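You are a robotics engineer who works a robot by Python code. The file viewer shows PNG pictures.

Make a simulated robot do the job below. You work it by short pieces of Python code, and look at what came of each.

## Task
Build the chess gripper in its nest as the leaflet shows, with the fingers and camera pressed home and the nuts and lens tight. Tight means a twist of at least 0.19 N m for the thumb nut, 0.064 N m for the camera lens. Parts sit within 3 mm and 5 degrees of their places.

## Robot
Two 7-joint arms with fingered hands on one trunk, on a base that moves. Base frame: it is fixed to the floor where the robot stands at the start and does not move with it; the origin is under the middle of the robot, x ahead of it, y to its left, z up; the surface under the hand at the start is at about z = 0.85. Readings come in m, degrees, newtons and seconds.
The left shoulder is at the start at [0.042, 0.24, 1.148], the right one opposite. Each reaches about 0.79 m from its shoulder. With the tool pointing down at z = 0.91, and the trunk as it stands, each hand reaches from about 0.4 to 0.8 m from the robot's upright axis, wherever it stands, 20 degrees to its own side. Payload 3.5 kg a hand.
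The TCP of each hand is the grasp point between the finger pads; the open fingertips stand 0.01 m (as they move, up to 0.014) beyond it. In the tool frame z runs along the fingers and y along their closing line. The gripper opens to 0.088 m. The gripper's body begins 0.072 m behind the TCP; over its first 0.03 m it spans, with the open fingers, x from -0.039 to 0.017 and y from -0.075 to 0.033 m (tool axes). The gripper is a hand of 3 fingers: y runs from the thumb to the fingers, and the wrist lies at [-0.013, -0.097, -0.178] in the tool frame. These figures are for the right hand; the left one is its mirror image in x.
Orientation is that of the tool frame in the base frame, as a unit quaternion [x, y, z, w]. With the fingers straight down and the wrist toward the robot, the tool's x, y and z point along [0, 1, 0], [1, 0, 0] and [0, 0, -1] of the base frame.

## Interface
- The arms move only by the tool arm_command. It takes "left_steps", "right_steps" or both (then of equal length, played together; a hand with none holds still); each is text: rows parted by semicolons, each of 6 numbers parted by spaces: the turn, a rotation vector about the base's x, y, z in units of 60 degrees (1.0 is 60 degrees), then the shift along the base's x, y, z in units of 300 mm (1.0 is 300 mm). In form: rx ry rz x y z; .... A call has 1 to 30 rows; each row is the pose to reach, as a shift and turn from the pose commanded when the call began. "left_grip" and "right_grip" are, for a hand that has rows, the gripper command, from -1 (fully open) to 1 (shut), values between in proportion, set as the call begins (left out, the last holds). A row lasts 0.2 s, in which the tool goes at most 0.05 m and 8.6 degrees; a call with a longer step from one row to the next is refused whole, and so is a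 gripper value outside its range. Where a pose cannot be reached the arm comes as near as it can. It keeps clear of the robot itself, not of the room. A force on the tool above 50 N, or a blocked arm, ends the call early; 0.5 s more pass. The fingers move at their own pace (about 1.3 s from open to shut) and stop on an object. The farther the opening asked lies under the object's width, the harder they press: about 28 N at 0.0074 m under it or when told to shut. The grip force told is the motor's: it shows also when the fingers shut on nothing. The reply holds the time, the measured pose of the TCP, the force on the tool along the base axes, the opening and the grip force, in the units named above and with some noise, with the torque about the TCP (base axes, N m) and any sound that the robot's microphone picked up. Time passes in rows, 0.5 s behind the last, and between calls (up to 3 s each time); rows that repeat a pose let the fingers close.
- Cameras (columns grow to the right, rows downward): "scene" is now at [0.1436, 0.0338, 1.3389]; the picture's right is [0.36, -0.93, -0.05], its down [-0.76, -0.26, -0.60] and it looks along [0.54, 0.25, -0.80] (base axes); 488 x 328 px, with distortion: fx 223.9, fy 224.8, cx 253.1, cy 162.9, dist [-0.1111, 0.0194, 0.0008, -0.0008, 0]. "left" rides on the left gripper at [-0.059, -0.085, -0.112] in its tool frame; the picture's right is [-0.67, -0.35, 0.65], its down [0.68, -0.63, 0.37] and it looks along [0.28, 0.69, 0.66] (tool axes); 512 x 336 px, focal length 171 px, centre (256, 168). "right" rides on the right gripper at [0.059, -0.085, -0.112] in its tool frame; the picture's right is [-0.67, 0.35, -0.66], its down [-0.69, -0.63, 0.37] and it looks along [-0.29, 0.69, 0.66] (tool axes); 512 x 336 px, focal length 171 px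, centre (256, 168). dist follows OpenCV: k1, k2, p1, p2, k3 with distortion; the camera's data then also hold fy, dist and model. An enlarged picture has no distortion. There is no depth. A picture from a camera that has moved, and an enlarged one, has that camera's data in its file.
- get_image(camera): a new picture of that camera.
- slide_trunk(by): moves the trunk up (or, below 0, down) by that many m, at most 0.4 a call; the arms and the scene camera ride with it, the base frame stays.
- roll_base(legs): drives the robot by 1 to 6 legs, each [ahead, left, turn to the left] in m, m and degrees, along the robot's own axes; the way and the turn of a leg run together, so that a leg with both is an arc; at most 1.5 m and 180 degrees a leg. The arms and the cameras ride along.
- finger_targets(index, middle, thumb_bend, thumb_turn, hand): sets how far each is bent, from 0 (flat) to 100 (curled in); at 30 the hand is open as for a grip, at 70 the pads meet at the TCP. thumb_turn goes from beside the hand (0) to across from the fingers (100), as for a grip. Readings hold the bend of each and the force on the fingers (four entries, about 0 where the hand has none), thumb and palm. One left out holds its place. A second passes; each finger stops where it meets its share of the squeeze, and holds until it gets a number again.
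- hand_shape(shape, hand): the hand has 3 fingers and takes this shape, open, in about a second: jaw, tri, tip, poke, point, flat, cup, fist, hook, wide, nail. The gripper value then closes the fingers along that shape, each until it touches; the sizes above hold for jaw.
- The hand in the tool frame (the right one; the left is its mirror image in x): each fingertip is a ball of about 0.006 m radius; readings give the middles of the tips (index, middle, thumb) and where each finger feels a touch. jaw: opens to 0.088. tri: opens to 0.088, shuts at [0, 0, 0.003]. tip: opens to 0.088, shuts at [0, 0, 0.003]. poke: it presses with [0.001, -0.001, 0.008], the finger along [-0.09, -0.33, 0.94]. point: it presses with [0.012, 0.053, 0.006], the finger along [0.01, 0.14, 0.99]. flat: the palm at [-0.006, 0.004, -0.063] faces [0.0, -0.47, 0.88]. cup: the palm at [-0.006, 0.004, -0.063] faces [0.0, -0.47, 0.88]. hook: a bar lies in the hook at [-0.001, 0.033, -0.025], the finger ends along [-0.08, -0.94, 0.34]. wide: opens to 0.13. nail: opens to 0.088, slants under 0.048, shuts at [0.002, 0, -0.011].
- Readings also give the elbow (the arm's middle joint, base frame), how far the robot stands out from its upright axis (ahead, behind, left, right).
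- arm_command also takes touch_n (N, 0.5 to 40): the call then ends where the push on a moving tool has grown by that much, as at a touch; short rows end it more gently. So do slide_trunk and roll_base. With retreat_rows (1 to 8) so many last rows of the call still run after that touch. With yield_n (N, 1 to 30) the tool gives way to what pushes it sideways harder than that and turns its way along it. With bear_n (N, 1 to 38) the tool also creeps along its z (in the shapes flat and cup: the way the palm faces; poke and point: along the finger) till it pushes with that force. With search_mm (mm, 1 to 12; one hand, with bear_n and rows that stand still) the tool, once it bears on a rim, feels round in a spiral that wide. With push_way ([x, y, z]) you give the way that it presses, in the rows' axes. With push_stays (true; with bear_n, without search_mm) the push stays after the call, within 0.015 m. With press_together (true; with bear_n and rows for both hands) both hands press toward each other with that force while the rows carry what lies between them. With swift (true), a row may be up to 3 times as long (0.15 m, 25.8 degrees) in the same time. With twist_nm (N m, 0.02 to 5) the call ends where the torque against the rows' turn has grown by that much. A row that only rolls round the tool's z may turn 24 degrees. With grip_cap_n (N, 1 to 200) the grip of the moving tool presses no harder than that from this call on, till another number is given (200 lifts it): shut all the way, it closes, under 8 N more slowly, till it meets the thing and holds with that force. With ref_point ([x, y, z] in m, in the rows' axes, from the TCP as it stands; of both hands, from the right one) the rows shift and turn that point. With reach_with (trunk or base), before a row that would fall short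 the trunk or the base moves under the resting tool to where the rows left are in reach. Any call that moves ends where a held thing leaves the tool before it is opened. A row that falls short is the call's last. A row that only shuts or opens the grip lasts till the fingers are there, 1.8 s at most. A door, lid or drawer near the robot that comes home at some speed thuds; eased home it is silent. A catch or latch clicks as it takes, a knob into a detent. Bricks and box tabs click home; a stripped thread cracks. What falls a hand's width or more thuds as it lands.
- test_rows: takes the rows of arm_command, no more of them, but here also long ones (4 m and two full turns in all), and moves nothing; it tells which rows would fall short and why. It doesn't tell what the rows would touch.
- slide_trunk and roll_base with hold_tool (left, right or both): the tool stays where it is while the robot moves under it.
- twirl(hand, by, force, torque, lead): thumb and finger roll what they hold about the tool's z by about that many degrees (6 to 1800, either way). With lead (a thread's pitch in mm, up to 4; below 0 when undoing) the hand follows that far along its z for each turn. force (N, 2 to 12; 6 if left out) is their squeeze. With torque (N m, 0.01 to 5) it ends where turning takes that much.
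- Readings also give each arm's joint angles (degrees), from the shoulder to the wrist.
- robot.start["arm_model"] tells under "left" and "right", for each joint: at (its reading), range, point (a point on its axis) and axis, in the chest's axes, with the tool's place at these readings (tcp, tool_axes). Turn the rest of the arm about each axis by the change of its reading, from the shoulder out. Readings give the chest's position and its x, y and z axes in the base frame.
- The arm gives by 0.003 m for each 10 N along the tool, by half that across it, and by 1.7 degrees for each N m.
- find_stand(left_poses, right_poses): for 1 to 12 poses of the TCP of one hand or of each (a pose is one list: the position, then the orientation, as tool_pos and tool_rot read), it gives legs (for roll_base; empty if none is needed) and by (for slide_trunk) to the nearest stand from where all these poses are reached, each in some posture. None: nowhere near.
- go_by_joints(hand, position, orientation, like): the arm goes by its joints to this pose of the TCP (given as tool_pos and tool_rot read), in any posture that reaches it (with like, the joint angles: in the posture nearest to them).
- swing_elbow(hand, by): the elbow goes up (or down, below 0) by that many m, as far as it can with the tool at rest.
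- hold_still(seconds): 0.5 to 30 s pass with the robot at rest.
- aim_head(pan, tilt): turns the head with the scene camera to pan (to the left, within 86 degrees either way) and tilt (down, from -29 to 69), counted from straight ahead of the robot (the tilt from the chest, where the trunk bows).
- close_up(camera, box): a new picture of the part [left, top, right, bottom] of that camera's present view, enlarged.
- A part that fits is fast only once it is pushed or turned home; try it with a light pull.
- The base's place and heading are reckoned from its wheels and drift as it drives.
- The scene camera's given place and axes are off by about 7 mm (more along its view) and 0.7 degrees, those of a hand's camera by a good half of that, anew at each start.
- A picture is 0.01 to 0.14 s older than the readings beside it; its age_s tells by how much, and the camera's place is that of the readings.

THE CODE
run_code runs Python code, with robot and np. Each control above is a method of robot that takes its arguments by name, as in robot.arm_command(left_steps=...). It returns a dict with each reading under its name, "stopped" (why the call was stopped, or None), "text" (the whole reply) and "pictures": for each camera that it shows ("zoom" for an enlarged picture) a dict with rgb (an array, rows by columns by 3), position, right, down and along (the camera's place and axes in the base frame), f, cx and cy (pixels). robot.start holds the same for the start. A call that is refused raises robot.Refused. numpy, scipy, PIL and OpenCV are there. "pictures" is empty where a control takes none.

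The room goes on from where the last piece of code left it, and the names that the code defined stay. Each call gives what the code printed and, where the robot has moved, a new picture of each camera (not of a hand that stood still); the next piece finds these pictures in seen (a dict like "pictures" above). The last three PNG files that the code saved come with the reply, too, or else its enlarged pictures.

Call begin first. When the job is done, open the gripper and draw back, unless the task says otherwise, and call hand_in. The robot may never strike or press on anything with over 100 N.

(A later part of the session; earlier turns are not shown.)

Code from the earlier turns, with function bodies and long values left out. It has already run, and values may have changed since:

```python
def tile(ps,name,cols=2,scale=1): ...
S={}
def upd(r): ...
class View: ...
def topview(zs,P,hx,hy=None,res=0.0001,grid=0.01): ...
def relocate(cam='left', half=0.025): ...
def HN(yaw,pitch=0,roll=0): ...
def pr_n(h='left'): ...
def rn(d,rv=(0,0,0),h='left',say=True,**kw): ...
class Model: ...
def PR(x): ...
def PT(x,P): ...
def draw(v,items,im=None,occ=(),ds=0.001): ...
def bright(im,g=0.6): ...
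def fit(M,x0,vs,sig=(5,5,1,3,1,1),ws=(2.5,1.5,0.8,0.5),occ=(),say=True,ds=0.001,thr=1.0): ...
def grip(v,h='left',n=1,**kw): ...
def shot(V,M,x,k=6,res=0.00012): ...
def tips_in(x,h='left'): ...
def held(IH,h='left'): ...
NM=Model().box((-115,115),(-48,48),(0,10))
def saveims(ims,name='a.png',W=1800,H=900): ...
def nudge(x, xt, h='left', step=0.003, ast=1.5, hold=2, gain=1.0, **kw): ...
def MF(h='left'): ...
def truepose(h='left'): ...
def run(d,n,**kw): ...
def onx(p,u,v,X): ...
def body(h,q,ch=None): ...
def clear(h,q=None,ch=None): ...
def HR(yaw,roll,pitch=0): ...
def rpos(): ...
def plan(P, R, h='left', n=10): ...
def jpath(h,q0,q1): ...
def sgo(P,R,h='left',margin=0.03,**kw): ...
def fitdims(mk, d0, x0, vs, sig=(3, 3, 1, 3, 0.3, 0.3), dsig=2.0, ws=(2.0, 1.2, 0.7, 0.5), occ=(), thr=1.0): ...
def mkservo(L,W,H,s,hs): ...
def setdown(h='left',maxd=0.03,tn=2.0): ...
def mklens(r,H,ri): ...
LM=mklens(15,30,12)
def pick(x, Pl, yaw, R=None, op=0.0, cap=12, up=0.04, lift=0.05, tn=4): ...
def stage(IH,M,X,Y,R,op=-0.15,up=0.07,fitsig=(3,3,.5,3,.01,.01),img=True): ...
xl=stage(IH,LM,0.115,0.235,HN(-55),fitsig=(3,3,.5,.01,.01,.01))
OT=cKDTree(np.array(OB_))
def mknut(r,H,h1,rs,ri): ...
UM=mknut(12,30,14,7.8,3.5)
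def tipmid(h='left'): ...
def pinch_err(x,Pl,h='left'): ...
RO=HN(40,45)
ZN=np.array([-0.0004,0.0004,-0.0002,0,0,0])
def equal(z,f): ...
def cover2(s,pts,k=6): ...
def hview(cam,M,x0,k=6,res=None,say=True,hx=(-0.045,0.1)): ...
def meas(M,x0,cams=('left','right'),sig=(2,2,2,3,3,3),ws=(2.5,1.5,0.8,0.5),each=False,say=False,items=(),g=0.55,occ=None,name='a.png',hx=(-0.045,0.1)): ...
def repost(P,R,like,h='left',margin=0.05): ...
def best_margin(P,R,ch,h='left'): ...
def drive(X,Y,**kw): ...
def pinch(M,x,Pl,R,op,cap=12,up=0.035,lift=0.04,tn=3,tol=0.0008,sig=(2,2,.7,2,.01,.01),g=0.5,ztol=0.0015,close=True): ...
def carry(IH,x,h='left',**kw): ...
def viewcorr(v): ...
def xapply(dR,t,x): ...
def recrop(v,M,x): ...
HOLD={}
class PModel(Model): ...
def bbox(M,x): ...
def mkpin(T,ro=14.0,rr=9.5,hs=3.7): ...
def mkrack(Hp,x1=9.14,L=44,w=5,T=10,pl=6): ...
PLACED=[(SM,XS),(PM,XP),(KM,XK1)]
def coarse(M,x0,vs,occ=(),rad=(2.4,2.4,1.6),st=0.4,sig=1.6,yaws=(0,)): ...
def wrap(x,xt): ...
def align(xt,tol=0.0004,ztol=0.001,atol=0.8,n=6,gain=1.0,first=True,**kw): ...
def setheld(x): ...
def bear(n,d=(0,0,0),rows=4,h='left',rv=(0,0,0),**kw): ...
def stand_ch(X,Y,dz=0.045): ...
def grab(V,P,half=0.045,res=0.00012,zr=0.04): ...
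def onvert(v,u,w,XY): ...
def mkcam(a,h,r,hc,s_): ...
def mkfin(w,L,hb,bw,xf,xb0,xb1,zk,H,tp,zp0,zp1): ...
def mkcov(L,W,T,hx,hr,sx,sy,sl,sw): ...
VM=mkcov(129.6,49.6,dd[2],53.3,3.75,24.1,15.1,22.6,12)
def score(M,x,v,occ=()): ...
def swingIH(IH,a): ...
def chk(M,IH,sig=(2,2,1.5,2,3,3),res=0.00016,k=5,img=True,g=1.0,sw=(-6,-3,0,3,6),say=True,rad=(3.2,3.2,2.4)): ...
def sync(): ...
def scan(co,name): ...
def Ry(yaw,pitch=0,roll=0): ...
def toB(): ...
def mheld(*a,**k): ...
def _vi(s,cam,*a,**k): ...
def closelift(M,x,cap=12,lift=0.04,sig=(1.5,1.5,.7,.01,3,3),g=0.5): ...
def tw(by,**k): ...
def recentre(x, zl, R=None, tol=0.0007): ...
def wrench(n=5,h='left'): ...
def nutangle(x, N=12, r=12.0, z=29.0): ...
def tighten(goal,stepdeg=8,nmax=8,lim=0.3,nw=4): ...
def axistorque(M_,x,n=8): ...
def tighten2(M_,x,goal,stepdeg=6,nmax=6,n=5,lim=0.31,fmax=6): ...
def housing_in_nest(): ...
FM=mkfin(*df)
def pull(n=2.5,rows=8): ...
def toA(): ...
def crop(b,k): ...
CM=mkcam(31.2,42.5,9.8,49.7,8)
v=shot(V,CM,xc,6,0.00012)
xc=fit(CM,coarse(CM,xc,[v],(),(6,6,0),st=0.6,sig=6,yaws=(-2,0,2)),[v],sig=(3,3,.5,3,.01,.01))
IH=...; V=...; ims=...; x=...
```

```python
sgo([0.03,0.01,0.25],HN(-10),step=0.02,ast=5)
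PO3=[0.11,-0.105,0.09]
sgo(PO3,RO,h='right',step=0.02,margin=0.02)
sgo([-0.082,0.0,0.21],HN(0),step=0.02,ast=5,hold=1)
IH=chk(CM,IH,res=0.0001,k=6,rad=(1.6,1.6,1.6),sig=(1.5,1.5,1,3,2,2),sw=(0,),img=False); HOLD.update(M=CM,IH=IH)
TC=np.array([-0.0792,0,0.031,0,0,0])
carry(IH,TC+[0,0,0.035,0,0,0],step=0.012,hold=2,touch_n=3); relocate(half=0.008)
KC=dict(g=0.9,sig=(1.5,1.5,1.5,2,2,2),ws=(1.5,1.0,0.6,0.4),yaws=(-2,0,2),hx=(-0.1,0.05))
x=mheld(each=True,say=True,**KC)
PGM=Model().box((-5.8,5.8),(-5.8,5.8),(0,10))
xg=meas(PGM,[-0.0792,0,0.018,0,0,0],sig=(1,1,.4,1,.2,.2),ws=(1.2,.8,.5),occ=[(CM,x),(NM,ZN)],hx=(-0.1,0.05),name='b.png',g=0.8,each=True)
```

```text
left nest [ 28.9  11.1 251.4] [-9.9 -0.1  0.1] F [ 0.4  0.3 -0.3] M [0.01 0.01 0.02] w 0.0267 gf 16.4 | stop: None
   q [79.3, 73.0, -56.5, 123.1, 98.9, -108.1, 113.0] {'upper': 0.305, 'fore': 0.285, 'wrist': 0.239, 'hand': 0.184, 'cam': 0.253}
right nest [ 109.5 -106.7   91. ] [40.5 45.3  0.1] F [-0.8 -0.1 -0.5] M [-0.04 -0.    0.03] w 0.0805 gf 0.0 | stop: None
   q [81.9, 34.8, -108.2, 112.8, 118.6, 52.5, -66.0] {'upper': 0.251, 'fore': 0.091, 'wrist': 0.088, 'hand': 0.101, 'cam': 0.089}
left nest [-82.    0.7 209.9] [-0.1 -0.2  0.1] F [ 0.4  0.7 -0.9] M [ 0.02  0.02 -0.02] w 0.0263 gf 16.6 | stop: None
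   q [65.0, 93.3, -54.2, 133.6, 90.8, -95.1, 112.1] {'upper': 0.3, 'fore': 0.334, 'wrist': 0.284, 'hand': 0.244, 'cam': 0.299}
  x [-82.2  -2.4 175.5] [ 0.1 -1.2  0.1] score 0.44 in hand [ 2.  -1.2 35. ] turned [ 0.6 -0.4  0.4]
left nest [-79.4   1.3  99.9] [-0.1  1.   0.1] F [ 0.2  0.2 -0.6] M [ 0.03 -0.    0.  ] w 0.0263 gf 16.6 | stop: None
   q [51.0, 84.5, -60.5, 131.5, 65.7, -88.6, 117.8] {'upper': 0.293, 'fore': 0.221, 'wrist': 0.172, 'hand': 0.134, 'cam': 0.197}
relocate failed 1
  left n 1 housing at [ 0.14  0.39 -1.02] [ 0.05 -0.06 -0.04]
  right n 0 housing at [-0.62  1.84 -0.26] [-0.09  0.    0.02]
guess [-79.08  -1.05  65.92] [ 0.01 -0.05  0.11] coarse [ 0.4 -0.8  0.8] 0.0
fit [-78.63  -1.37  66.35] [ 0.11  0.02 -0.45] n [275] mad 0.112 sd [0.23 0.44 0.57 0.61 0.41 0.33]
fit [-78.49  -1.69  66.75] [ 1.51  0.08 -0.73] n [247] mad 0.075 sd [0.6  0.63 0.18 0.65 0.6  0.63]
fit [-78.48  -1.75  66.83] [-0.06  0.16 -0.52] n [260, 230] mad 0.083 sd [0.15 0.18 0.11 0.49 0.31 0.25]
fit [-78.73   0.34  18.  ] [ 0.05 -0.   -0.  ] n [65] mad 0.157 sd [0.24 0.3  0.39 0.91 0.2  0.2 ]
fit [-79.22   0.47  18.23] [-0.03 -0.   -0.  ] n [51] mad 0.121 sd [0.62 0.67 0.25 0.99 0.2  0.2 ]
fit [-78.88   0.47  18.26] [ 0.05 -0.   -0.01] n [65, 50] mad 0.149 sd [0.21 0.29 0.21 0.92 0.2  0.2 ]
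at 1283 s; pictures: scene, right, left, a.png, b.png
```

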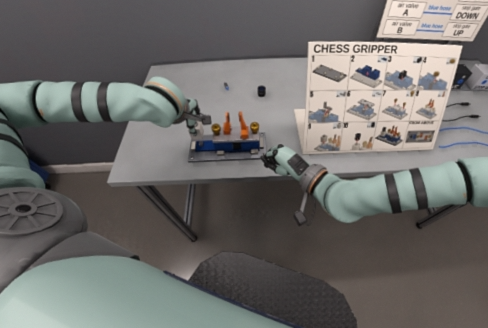

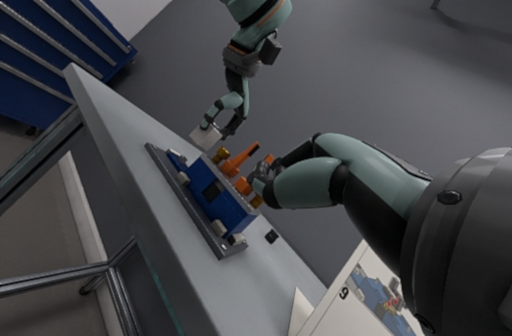

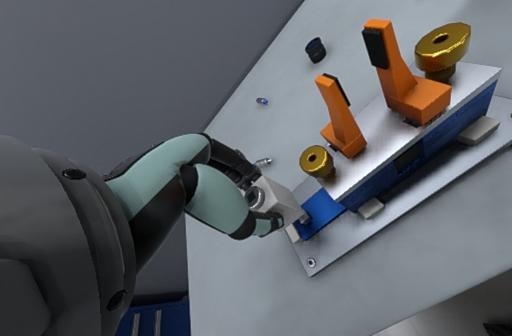

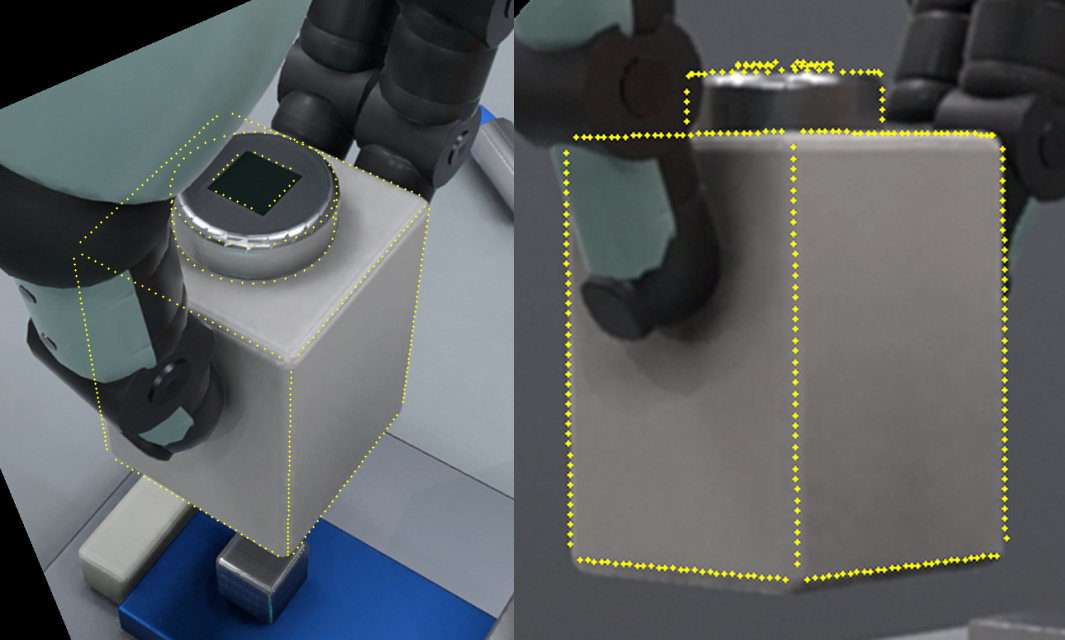

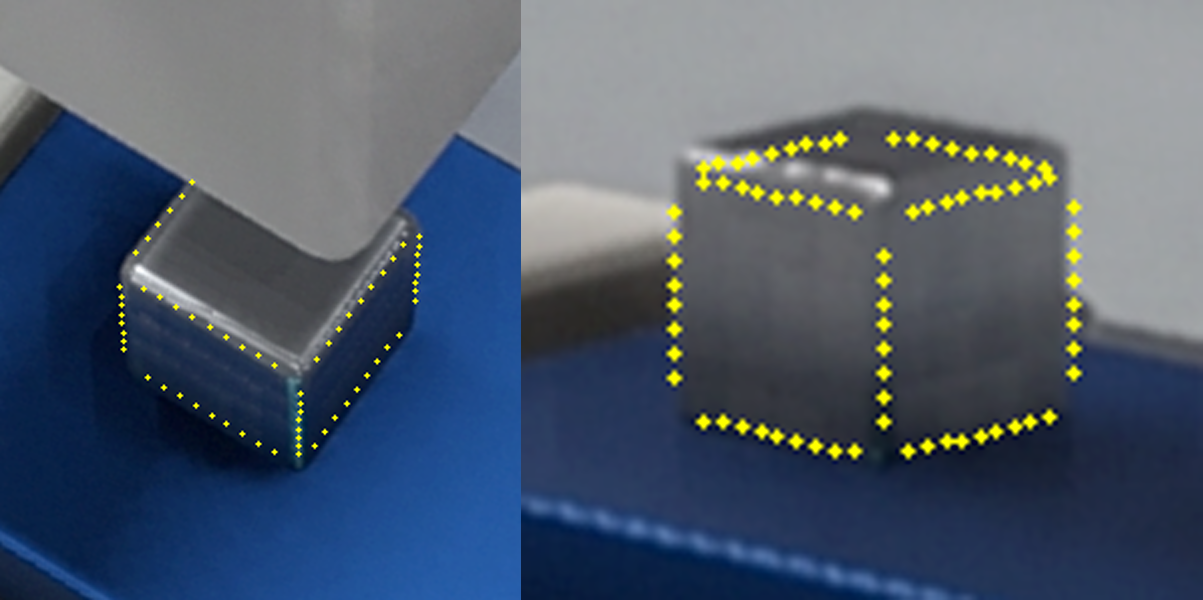

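```python
mkpeg=lambda w,h: Model().box((-w/2,w/2),(-w/2,w/2),(0,h))
xg,dg=fitdims(mkpeg,[11.5,11.3],[-0.0791,0.0002,0.018,0,0,0],LASTV,sig=(1,1,.3,1,.1,.1),dsig=1.0,ws=(1,.7,.5),occ=[(CM,x),(NM,ZN)])
x=mheld(**KC)
x,dc=fitdims(mkcam,[31.2,43.6,9.8,50.5,8],x-[0,0,0.001,0,0,0],LASTV,sig=(1,1,1,1,1,1),dsig=1.0,ws=(1,.7,.5)); CM=mkcam(*dc); HOLD['M']=CM; setheld(x)
TC=np.array([xg[0],xg[1],0.0322,0,0,0])
nudge(x,TC+[0,0,0.005,0,0,0],step=0.006,touch_n=2); x=mheld(**KC)
x=align(TC,tol=0.0004,ztol=0.0008,atol=1.0,n=6,**KC)
```

```text
fitdims [-78.56   0.1   18.06] [ 0.06 -0.   -0.  ] dims [11.55 11.5 ] sd [0.22 0.29] mad 0.094
fit [-78.51  -1.76  66.91] [-0.74  0.24 -0.51] n [256, 226] mad 0.084 sd [0.15 0.18 0.11 0.47 0.33 0.27]
fitdims [-78.72  -1.56  65.73] [-1.16  0.25 -0.22] dims [31.03 43.86 10.   50.26  8.05] sd [0.13 0.19 0.14 0.21 0.37] mad 0.098
left nest [-79.2   3.   71.3] [0.9 0.8 0.1] F [ 0.6 -0.4 -0.4] M [-0.   -0.01  0.  ] w 0.0264 gf 16.1 | stop: None
    ["left joints allow a turn about the tool's z of: [50.0, -30.0]"]
fit [-78.05  -0.27  37.76] [ 3.26  0.38 -0.12] n [281, 275] mad 0.095 sd [0.19 0.23 0.11 0.31 0.31 0.26]
fit [-78.44   0.49  31.01] [ 0.07  0.7  -0.08] n [278, 230] mad 0.093 sd [0.18 0.24 0.11 0.32 0.31 0.25]
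fit [-78.6    0.55  32.64] [-0.13  0.01 -0.31] n [282, 257] mad 0.097 sd [0.18 0.24 0.11 0.32 0.31 0.25]
fit [-78.61   0.45  32.58] [-0.12 -0.04 -0.35] n [284, 257] mad 0.097 sd [0.18 0.23 0.11 0.32 0.31 0.25]
F [ 0.1  0.  -0.4]
at 1288 s; pictures: scene, left, a.png
```

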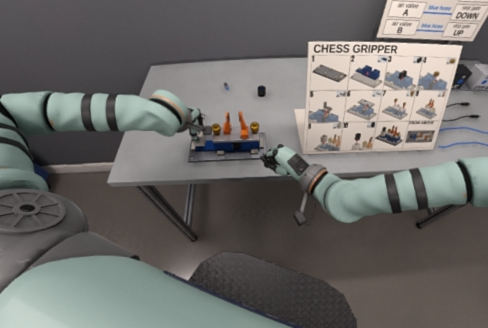

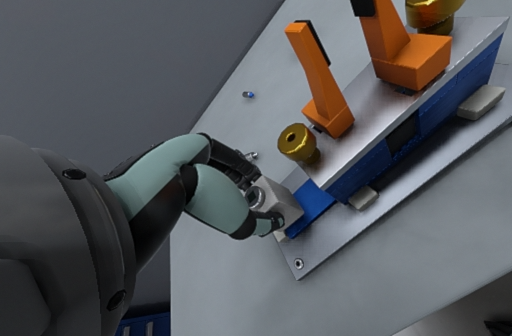

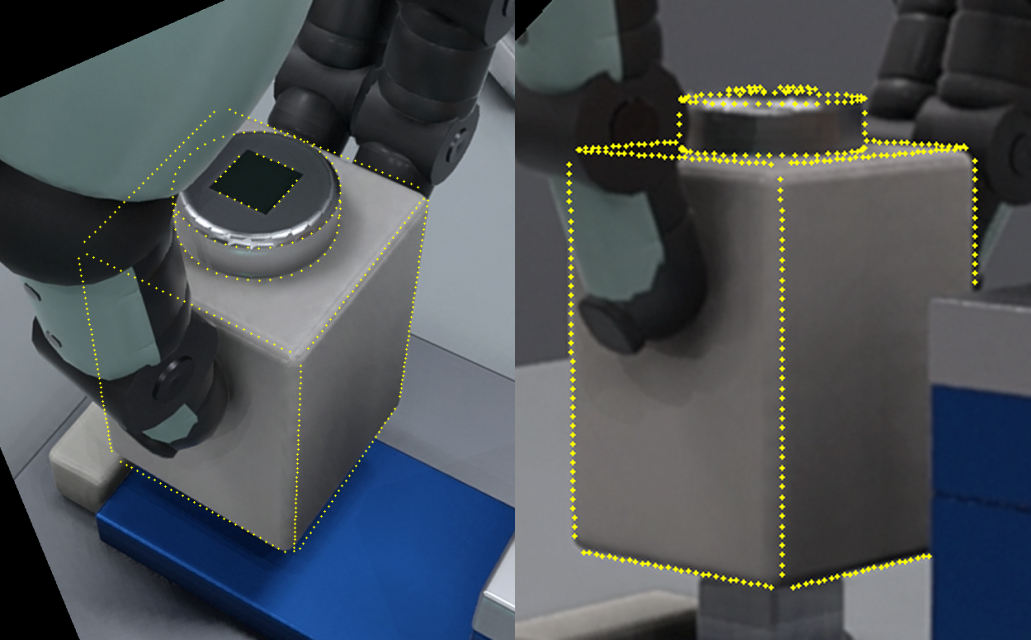

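```python
r=bear(2,rows=10,d=(-0.0001,-0.0003,0)); pr_n(); print(MF())
x=mheld(**KC)
if MF()[2]<0.6:
    r=bear(2,rows=16); pr_n(); print(MF(),r.get('sound')); x=mheld(**KC)
```

```text
left nest [-77.7   3.3  63. ] [-2.4  0.2 -0.1] F [ 1.1 -0.4  2. ] M [-0.03 -0.01  0.01] w 0.0264 gf 15.9 | stop: None
[ 0.4 -0.3  1. ]
fit [-78.3    0.22  29.21] [-1.14 -0.44 -0.51] n [286, 236] mad 0.084 sd [0.17 0.23 0.11 0.3  0.31 0.24]
at 1290 s; pictures: scene, left, a.png
```

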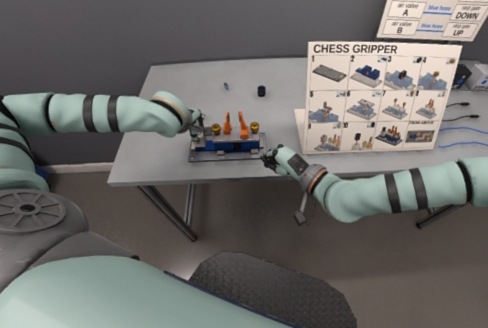

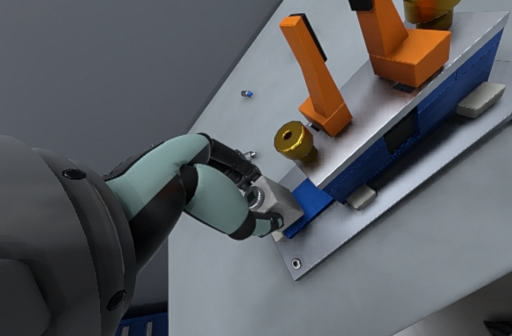

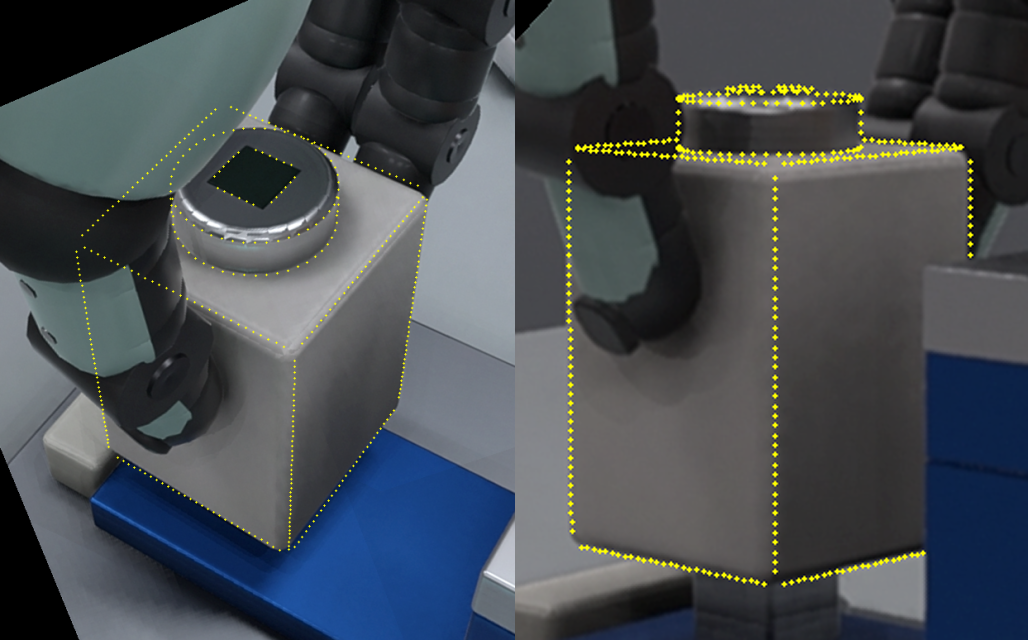

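```python
r=bear(2,rows=10,d=(-0.0008,-0.0001,0),rv=(0,0,0.8)); pr_n(); print(MF())
x=mheld(**KC)
if MF()[2]<0.6:
    r=bear(2,rows=16); pr_n(); print(MF(),r.get('sound')); x=mheld(**KC)
```

```text
left nest [-79.9   3.4  62.4] [-1.4  0.5  0.3] F [-0.4 -0.1  0.2] M [-0.01  0.01  0.  ] w 0.0264 gf 16.0 | stop: None
[ 0.5 -0.1  0.4]
fit [-78.14  -0.03  28.33] [-0.28 -0.   -1.97] n [279, 236] mad 0.098 sd [0.18 0.23 0.11 0.32 0.3  0.25]
left nest [-79.    3.5  55.1] [-1.5  0.4  0.4] F [ 0.1 -1.4 -0.3] M [-0.01 -0.04  0.02] w 0.0264 gf 16.5 | stop: None
[ 0.5 -0.7 -0.1] None
fit [-78.03   0.11  21.41] [ 0.68 -0.29 -2.04] n [285, 217] mad 0.08 sd [0.17 0.22 0.11 0.3  0.29 0.24]
at 1295 s; pictures: scene, left, a.png
```

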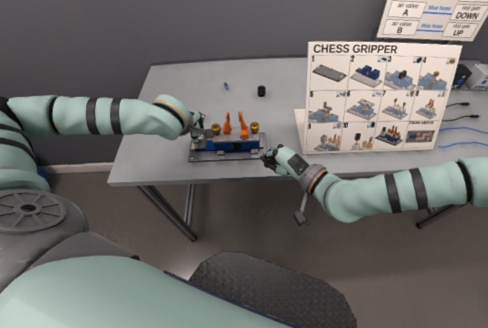

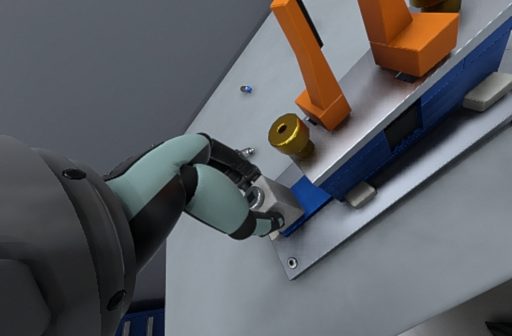

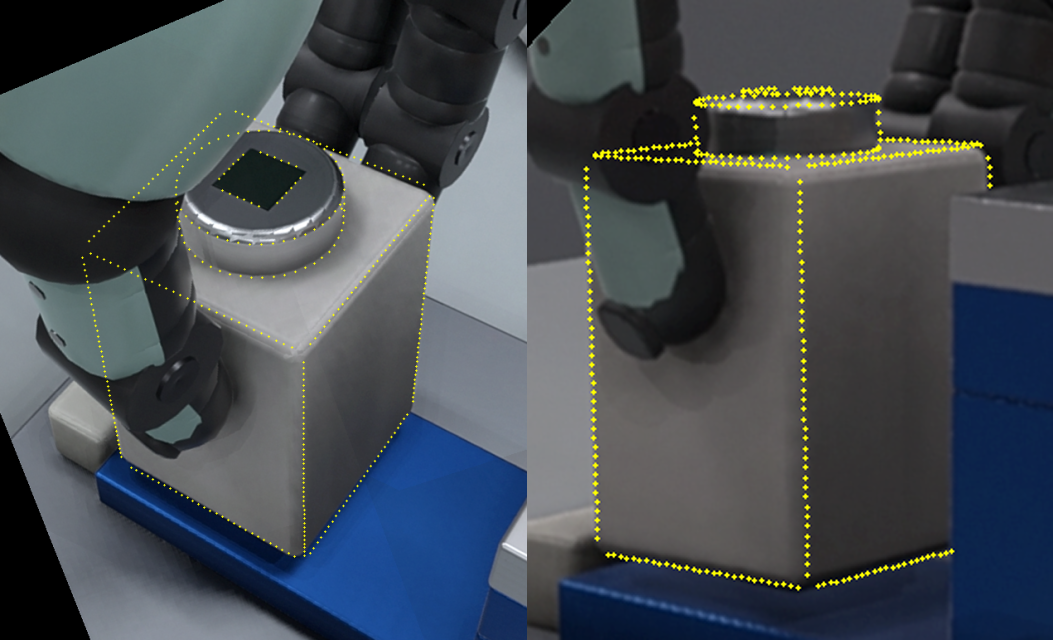

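```python
r=bear(2,rows=14,d=(0.0008,0,0),rv=(0,1.2,0)); pr_n(); print(MF(),r.get('sound')); x=mheld(**KC)
r=bear(3,rows=8); print(MF(),r.get('sound')); x=mheld(**KC)
```

```text
left nest [-78.9   3.2  51.4] [-1.4  0.2  1.1] F [ 1.2 -1.2  0.7] M [-0.01 -0.01 -0.01] w 0.0265 gf 16.3 | stop: None
[ 1.1 -1.   1. ] None
fit [-78.19   0.11  18.16] [ 0.68 -0.24 -0.28] n [284, 216] mad 0.084 sd [0.18 0.23 0.11 0.29 0.31 0.25]
[ 1.4 -1.   2.3] None
fit [-78.09   0.17  17.3 ] [ 0.69 -0.47 -0.57] n [247, 173] mad 0.097 sd [0.27 0.34 0.13 0.34 0.44 0.34]
at 1300 s; pictures: scene, left, a.png
```

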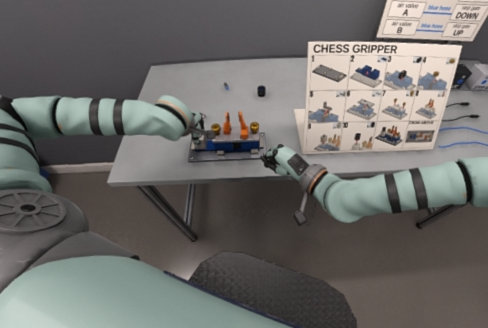

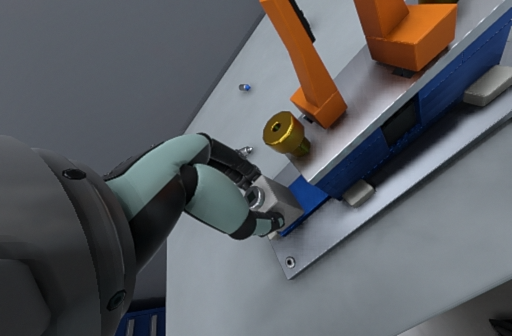

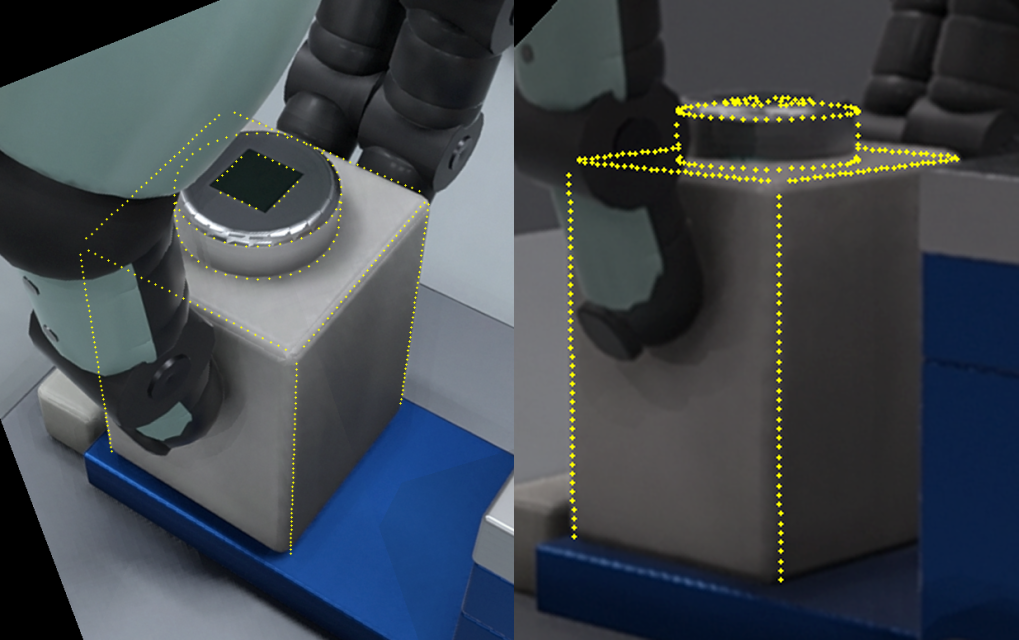

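```python
grip(1,n=2,grip_cap_n=200)
for n_ in(9,18):
    r=bear(n_,rows=8); print(n_,MF(),r.get('sound'),r['stopped']); x=mheld(**KC); print('   in hand',(HOLD['IH'][0]*1e3).round(1))
r=bear(1,rows=14); print(MF())
pull(1.5,12); x=mheld(say=True,**KC); pr_n()
pull(1.5,8); x=mheld(say=True,**KC); pr_n()
```

```text
left nest [-77.8   2.7  51.5] [-1.4  0.2  1.1] F [ 1.2 -0.3  1.9] M [-0.02 -0.   -0.06] w 0.023 gf 27.8 | stop: None
    ["left joints allow a turn about the tool's z of: [50.0, -40.0]"]
   bend [60.0, 60.0, 60.0, 100.0] ff [17.2, 8.8, 0.0, 0.0, 26.3, 0.0] tips [[-3.3, 17.4, 3.2], [10.4, 18.4, 3.1], [1.3, -21.0, 2.1]]
9 [ 2.8 -0.2  7.2] None None
fit [-78.07   0.14  17.54] [ 0.84 -0.37 -0.56] n [243, 173] mad 0.084 sd [0.25 0.33 0.13 0.31 0.43 0.33]
   in hand [ 1.3 -1.6 34.8]
18 [ 1.5 -0.9 16. ] None None
fit [-78.07   0.12  17.89] [ 0.86 -0.04 -0.32] n [256, 192] mad 0.084 sd [0.18 0.27 0.13 0.31 0.38 0.26]
   in hand [ 1.3 -1.7 33.6]
[ 1.8 -0.9  2. ]
pull [ 1.7 -1.2 -2.1] None None
  left n 1 housing at [-0.17  0.54 -0.91] [ 0.15 -0.04 -0.03]
  right n 0 housing at [-2.28  0.45  0.12] [-0.07 -0.    0.01]
fit [-78.09  -0.04  17.76] [ 0.81 -0.31 -0.4 ] n [241, 202] mad 0.102 sd [0.29 0.37 0.15 0.31 0.46 0.37]
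left nest [-77.3   2.7  52.9] [-1.6  0.2  1.2] F [ 1.6 -0.9 -0.9] M [-0.03 -0.02 -0.04] w 0.0225 gf 28.5 | stop: None
pull [ 1.9 -1.2 -2.1] None None
  left n 1 housing at [-0.18  0.56 -0.93] [ 0.16 -0.04 -0.03]
  right n 0 housing at [-2.29  0.32  0.08] [-0.05  0.    0.03]
fit [-78.03  -0.12  17.38] [ 0.71 -0.88 -0.68] n [240, 171] mad 0.1 sd [0.27 0.35 0.13 0.32 0.45 0.34]
left nest [-77.3   2.7  52.9] [-1.6  0.3  1.2] F [ 2.3 -1.3 -1.1] M [-0.01  0.   -0.06] w 0.0225 gf 27.6 | stop: None
at 1312 s; pictures: scene, left, a.png
```

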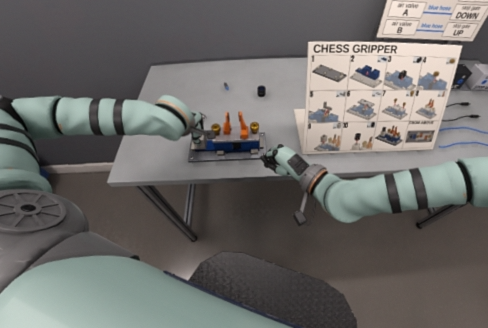

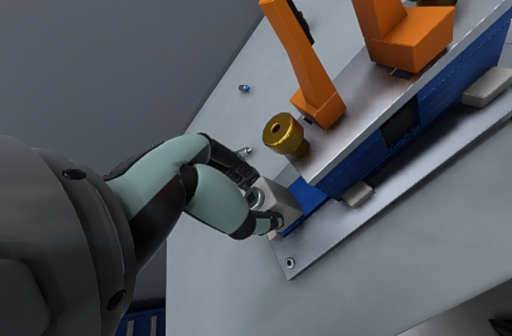

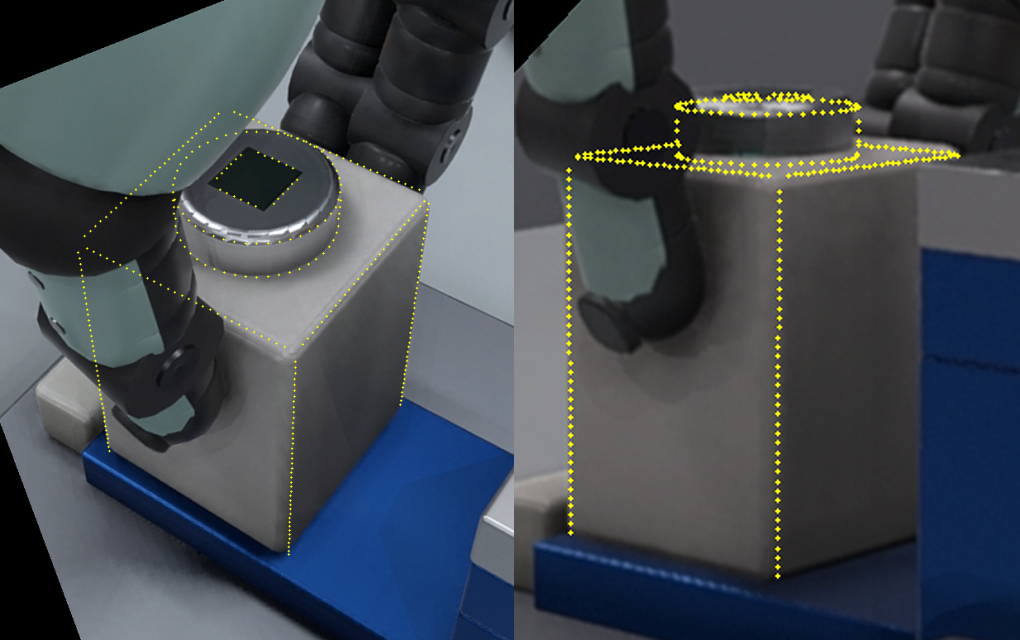

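```python
F0=np.zeros(3)
for i in range(5):
    F,M=wrench(4); print(F.round(1),M.round(3))
    if np.abs(F[:2]).max()<0.6: break
    rn(np.r_[np.clip(F[:2]*0.00035,-0.0007,0.0007),0],hold=1,say=False)
pull(1.8,14); x=mheld(say=True,**KC); pr_n(); F,M=wrench(4); print(F.round(1),M.round(3))
```

```text
[ 2.9 -1.6 -1.4] [-0.003 -0.001 -0.045]
[ 2.2  1.5 -1.3] [ 0.027  0.    -0.045]
[-1.4  1.8 -0.5] [ 0.005 -0.021  0.122]
[ 2.5 -0.6 -1.3] [-0.013 -0.027 -0.088]
[ 2.4 -0.8 -1.5] [-0.025 -0.023 -0.082]
pull [ 1.2 -1.4 -2.7] None None
  left n 1 housing at [-0.29  0.53 -0.99] [ 0.13 -0.04 -0.02]
  right n 0 housing at [-2.18  0.28  0.13] [-0.05  0.    0.01]
fit [-77.91  -0.34  17.33] [ 0.82 -1.09 -0.78] n [238, 179] mad 0.086 sd [0.27 0.34 0.13 0.31 0.43 0.34]
left nest [-75.8   3.2  52.6] [-1.6  0.1  1.2] F [ 1.5 -0.9 -2.9] M [-0.02 -0.02 -0.05] w 0.0223 gf 27.9 | stop: None
[ 2.1 -1.2 -3.5] [-0.026 -0.033 -0.038]
at 1330 s; pictures: scene, a.png
```

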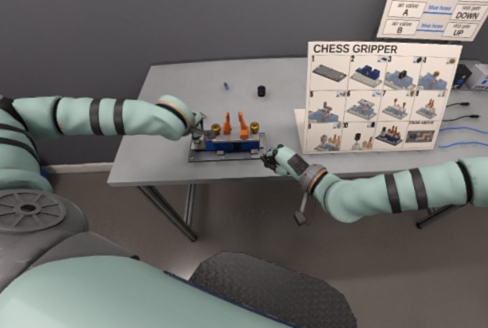

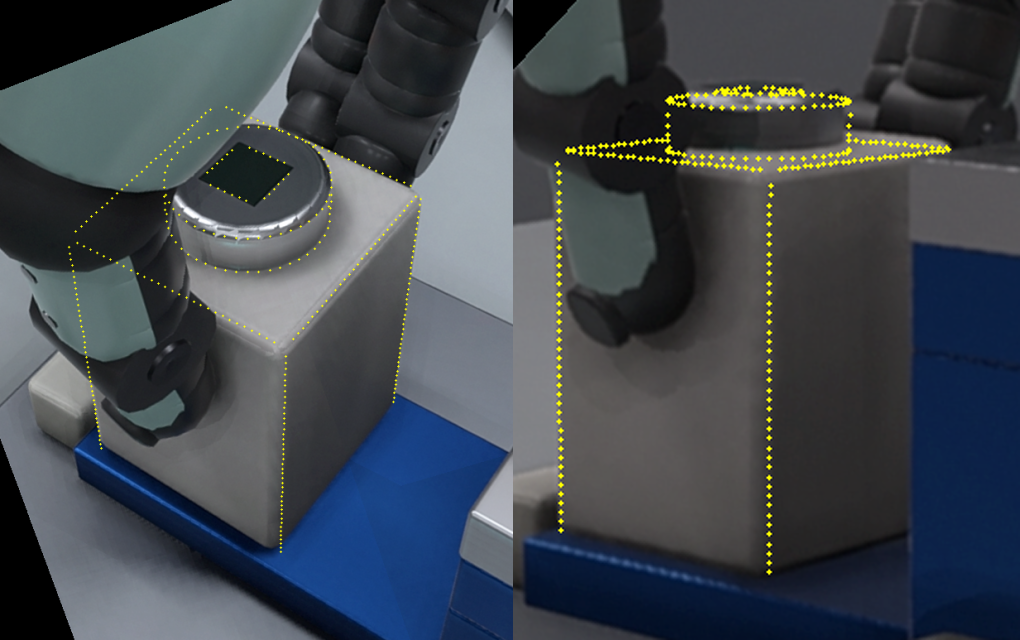

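```python
r=bear(14,rows=10); print(MF()); r=bear(1,rows=12); print(MF())
grip(-0.1,n=3); rn([-0.002,0,0.05],step=0.005,touch_n=3)
XC=meas(CM,[-0.0783,0,0.018,0,0,0],g=0.9,ws=(1.5,1,0.6,0.4),hx=(-0.1,0.05),say=True,occ=PLACED,each=True)
```

```text
[-0.9 -1.9 12.4]
[ 1.1 -1.7  1.9]
left nest [-78.4   4.2  50.8] [-1.5  0.1  1.2] F [-0.4  0.5 -0.5] M [-0.01 -0.01  0.  ] w 0.0478 gf 0.1 | stop: None
    ["left joints allow a turn about the tool's z of: [50.0, -40.0]"]
   bend [48.0, 49.0, 48.0, 100.0] ff [0.0, 0.1, 0.0, 0.0, 0.0, 0.1] tips [[-4.5, 29.1, 2.8], [10.4, 30.7, 3.1], [0.6, -31.3, 1.8]]
left nest [-79.1   3.  101.1] [-1.5  0.1  1.2] F [-0.1 -0.8 -0.4] M [-0.03  0.02 -0.01] w 0.0483 gf 0.1 | stop: None
    ["left joints allow a turn about the tool's z of: [310.0, -40.0]"]
  left n 1 housing at [0.33 0.17 0.04] [ 0.08 -0.04 -0.03]
  right n 0 housing at [-2.25  0.33  0.07] [-0.07  0.    0.04]
fit [-78.35   0.16  17.56] [-0.47  0.04 -0.16] n [369] mad 0.057 sd [0.2  0.27 0.54 0.4  0.28 0.23]
fit [-79.24   0.83  18.09] [ 1.53 -0.26 -0.43] n [259] mad 0.058 sd [0.87 0.84 0.19 0.53 0.52 0.52]
fit [-78.23   0.19  17.71] [ 0.45  0.22 -0.21] n [373, 269] mad 0.107 sd [0.16 0.19 0.11 0.33 0.27 0.23]
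at 1339 s; pictures: scene, left, a.png
```

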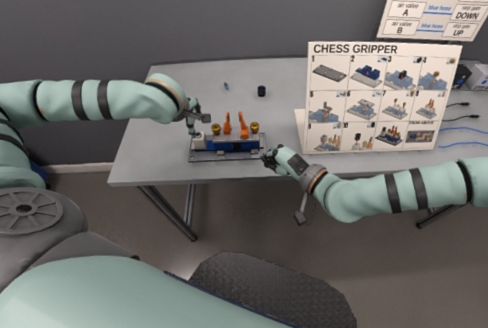

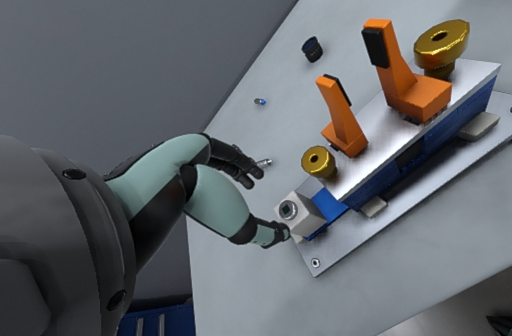

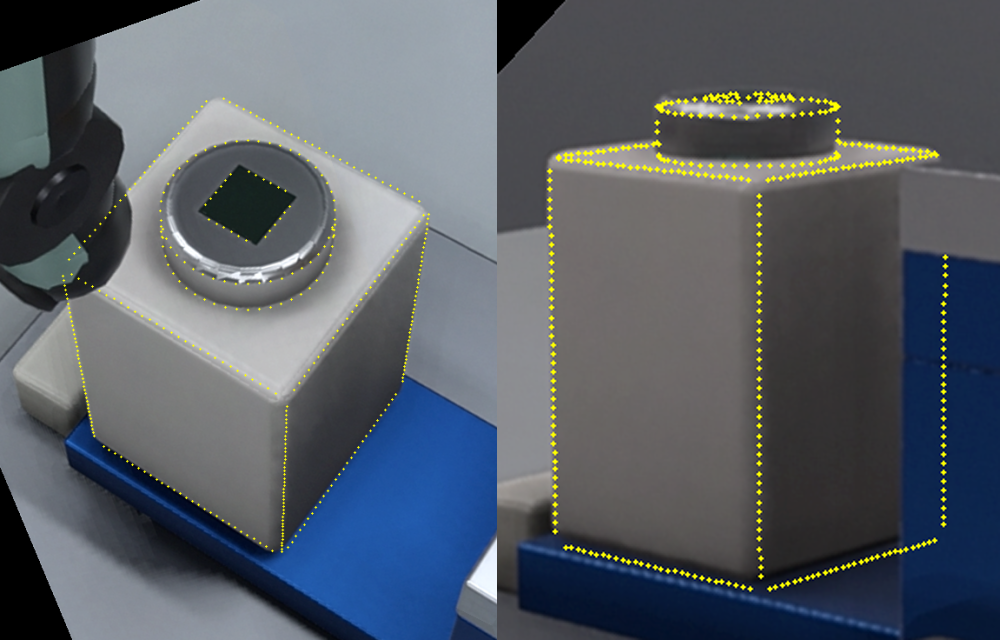

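```python
XC=np.array([-0.0783,0.0002,0.0179,0.3,0,0]); PLACED.append((CM,XC))
from scipy.spatial import cKDTree
OT0=OT
pts=[PT(x_,M_.samples(np.array([1.,1,1]),0.004)[0]) for M_,x_ in PLACED if M_ in (FM,UM,VM)]
OT=cKDTree(np.r_[OT0.data,np.concatenate(pts)])
sgo([-0.085,0.01,0.20],HN(-10),step=0.02,margin=0.02)
upd(robot.hand_shape(shape='tip',hand='left'))
sgo(np.array(PO3)+[0,-0.04,0.0],RO,h='right',step=0.02,margin=0.02)
drive(0.06,-0.48); relocate('scene',half=0.02); print(clear('right'))
sgo([0.03,0.16,0.21],HN(-20),step=0.03); sgo([0.112,0.232,0.09],HN(-20),step=0.02,hold=2,grip=-0.05)
V=View('left',fix=False); v=grab(V,[0.114,0.236,0.015],0.03,0.00008,zr=0.02)
xl=fit(LM,coarse(LM,xl,[v],(),(7,7,0),st=0.5,sig=7),[v],sig=(3,3,.5,.01,.01,.01)); print(LM.cyl)
saveims([draw(v,[(LM,xl,(255,0,0))],bright(v['rgb'],0.5))])
```

```text
left nest [-84.8  13.6 200.9] [-10.    0.3   0.1] F [-0.  -0.3 -0.1] M [0.03 0.01 0.01] w 0.0483 gf 0.1 | stop: None
   q [58.3, 95.5, -50.8, 130.9, 85.2, -81.4, 95.0] {'upper': 0.296, 'fore': 0.221, 'wrist': 0.168, 'hand': 0.124, 'cam': 0.179}
right nest [ 111.4 -144.6   92.1] [40.4 45.1 -0. ] F [0.4 0.1 0. ] M [-0.01 -0.02  0.  ] w 0.0805 gf 0.2 | stop: None
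   q [80.1, 37.3, -109.7, 120.5, 117.4, 58.1, -72.9] {'upper': 0.246, 'fore': 0.092, 'wrist': 0.089, 'hand': 0.102, 'cam': 0.09}
robot [ 0.059 -0.481] [-0.1711, -0.0594, -0.2] stop: None
nest moved [-1.4  1.7  0. ] 0.05 n 3 scale 0.9981 {'p': array([0.25837815, 0.17004622, 0.8502    ]), 'a': np.float64(-68.94747784576623)}
{'upper': 0.247, 'fore': 0.092, 'wrist': 0.089, 'hand': 0.101, 'cam': 0.09}
left nest [ 28.6 157.1 211.2] [-19.9  -0.    0. ] F [-0.3  0.  -0.3] M [ 0.01  0.02 -0.03] w 0.0857 gf 0.1 | stop: None
   q [71.4, 65.4, -53.2, 97.5, 86.5, -86.8, 75.0] {'upper': 0.291, 'fore': 0.197, 'wrist': 0.167, 'hand': 0.162, 'cam': 0.166}
left nest [113.1 232.7  90.4] [-19.8   0.2  -0. ] F [1.2 0.4 0.4] M [0. 0. 0.] w 0.0454 gf 0.1 | stop: None
   q [71.1, 38.9, -57.6, 60.2, 69.5, -68.4, 59.3] {'upper': 0.158, 'fore': 0.092, 'wrist': 0.102, 'hand': 0.124, 'cam': 0.061}
fit [114.23 235.9   -0.19] [-5.39  0.   -0.  ] n [229] mad 0.055 sd [0.1  0.27 0.42 0.01 0.01 0.01]
[array([0.   , 0.   , 0.   , 0.03 , 0.015])]
at 1348 s; pictures: scene, left, a.png
```

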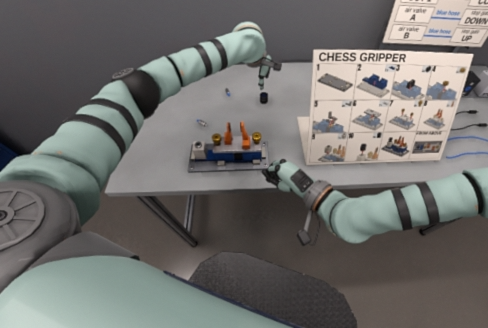

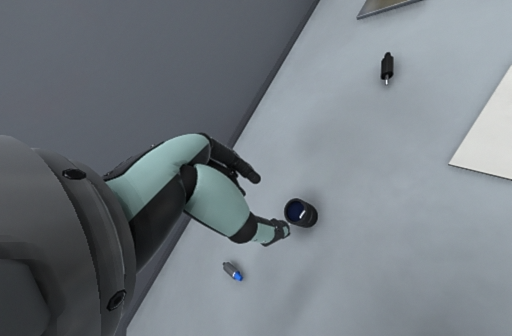

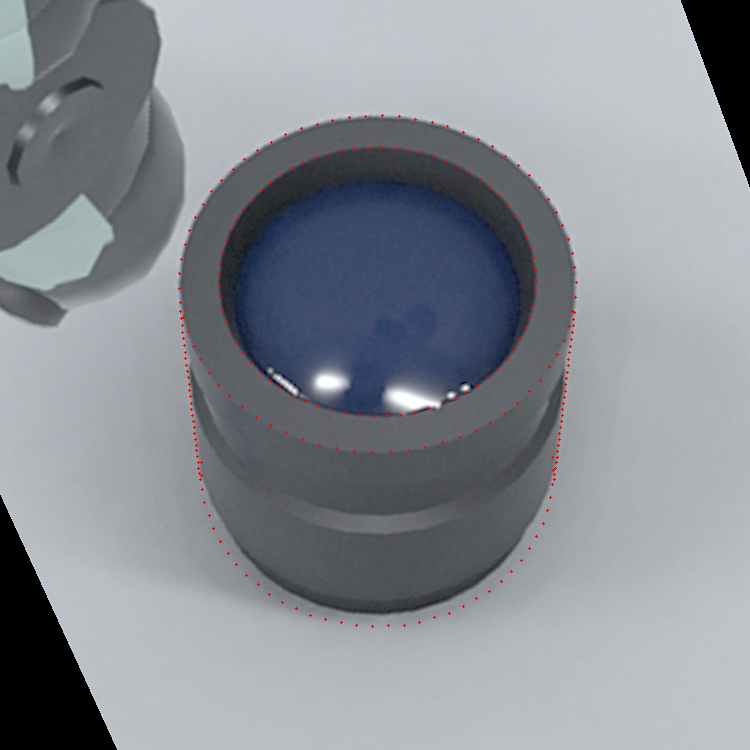

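```python
LM=Model().cylinder(0,0,25.5,30,15,rings=(1,)).circle(0,0,30,12).cylinder(0,0,4,17,15,rings=(1,)).cylinder(0,0,0,25.5,13.6,rings=(0,))
xl=fit(LM,xl,[v],sig=(1,1,.5,.01,.01,.01))
x=pinch(LM,xl,[0,0,0.0205],HN(-20),op=-0.05,up=0.035,sig=(2,2,.7,.01,.01,.01),close=False,tol=0.0005); print(tips_in(x),clear('left'))
IH=closelift(LM,x,cap=10,lift=0.04,g=0.5); print(S['left_finger forces'],S['left_gripper_width'])
```

```text
fit [114.23 235.88  -0.21] [-5.39 -0.   -0.  ] n [223] mad 0.04 sd [0.1  0.25 0.4  0.01 0.01 0.01]
left nest [113.5 237.5  58.5] [-19.9  -0.    0. ] F [-0.4 -0.3  0. ] M [-0.01 -0.03 -0.01] w 0.0454 gf 0.0 | stop: None
   q [69.6, 35.8, -58.0, 54.4, 67.3, -63.3, 55.6] {'upper': 0.141, 'fore': 0.07, 'wrist': 0.106, 'hand': 0.092, 'cam': 0.071}
fit [114.9  235.51   0.21] [-5.39 -0.   -0.  ] n [209] mad 0.052 sd [0.12 0.39 0.56 0.01 0.01 0.01]
err tool [ 0.1 -1.1 -1.8]
err tool [-0.6 -0.3 -0.6]
err tool [-0.6 -0.2 -0.6]
err tool [1.3 1.6 2.4]
err tool [-0.9 -0.8 -1.5]
err tool [ 0.9 -0.1 -0.3]
[[7.7, 28.7, 20.0], [-6.5, 0.0, 63.3], [-5.4, -27.4, 19.6]] {'upper': 0.125, 'fore': 0.044, 'wrist': 0.096, 'hand': 0.056, 'cam': 0.081}
left nest [114.6 236.2  22.6] [-19.9  -0.    0. ] F [0.4 0.1 0.3] M [0.03 0.02 0.  ] w 0.0236 gf 9.7 | stop: None
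    ["left joints allow a turn about the tool's z of: [30.0, -40.0]"]
   bend [59.0, 99.0, 59.0, 100.0] ff [8.8, 0.1, 0.0, 0.0, 8.8, 0.0] tips [[-0.1, 18.4, 2.9], [7.2, -3.3, -47.2], [-0.4, -19.4, 2.3]]
[[0.0005, 0.0152, 0.0026], None, [-0.0005, -0.0151, 0.0013]]
fit [114.15 236.68  -0.  ] [-5.39 -0.32 -0.01] n [163] mad 0.069 sd [0.27 0.5  0.36 0.01 0.62 0.58]
left nest [115.8 236.6  62.5] [-19.9  -0.    0. ] F [-0.1 -0.2 -0.6] M [ 0.01 -0.03  0.02] w 0.0233 gf 10.0 | stop: None
    ["left joints allow a turn about the tool's z of: [40.0, -50.0]"]
[[-0.0007, 0.0149, 0.0032], None, [-0.0003, -0.0144, 0.0016]] [-0.3 -0.4 -0.2]
fit [113.63 236.93  39.28] [-5.34 -1.22 -0.04] n [153] mad 0.079 sd [0.31 0.56 0.54 0.01 0.71 0.67]
in hand [ 1.  -0.5 23.6]
[8.8, 0.0, 0.1, 0.1, 8.8, 0.0] 0.0233
at 1359 s; pictures: scene, left, a.png, b.png
```

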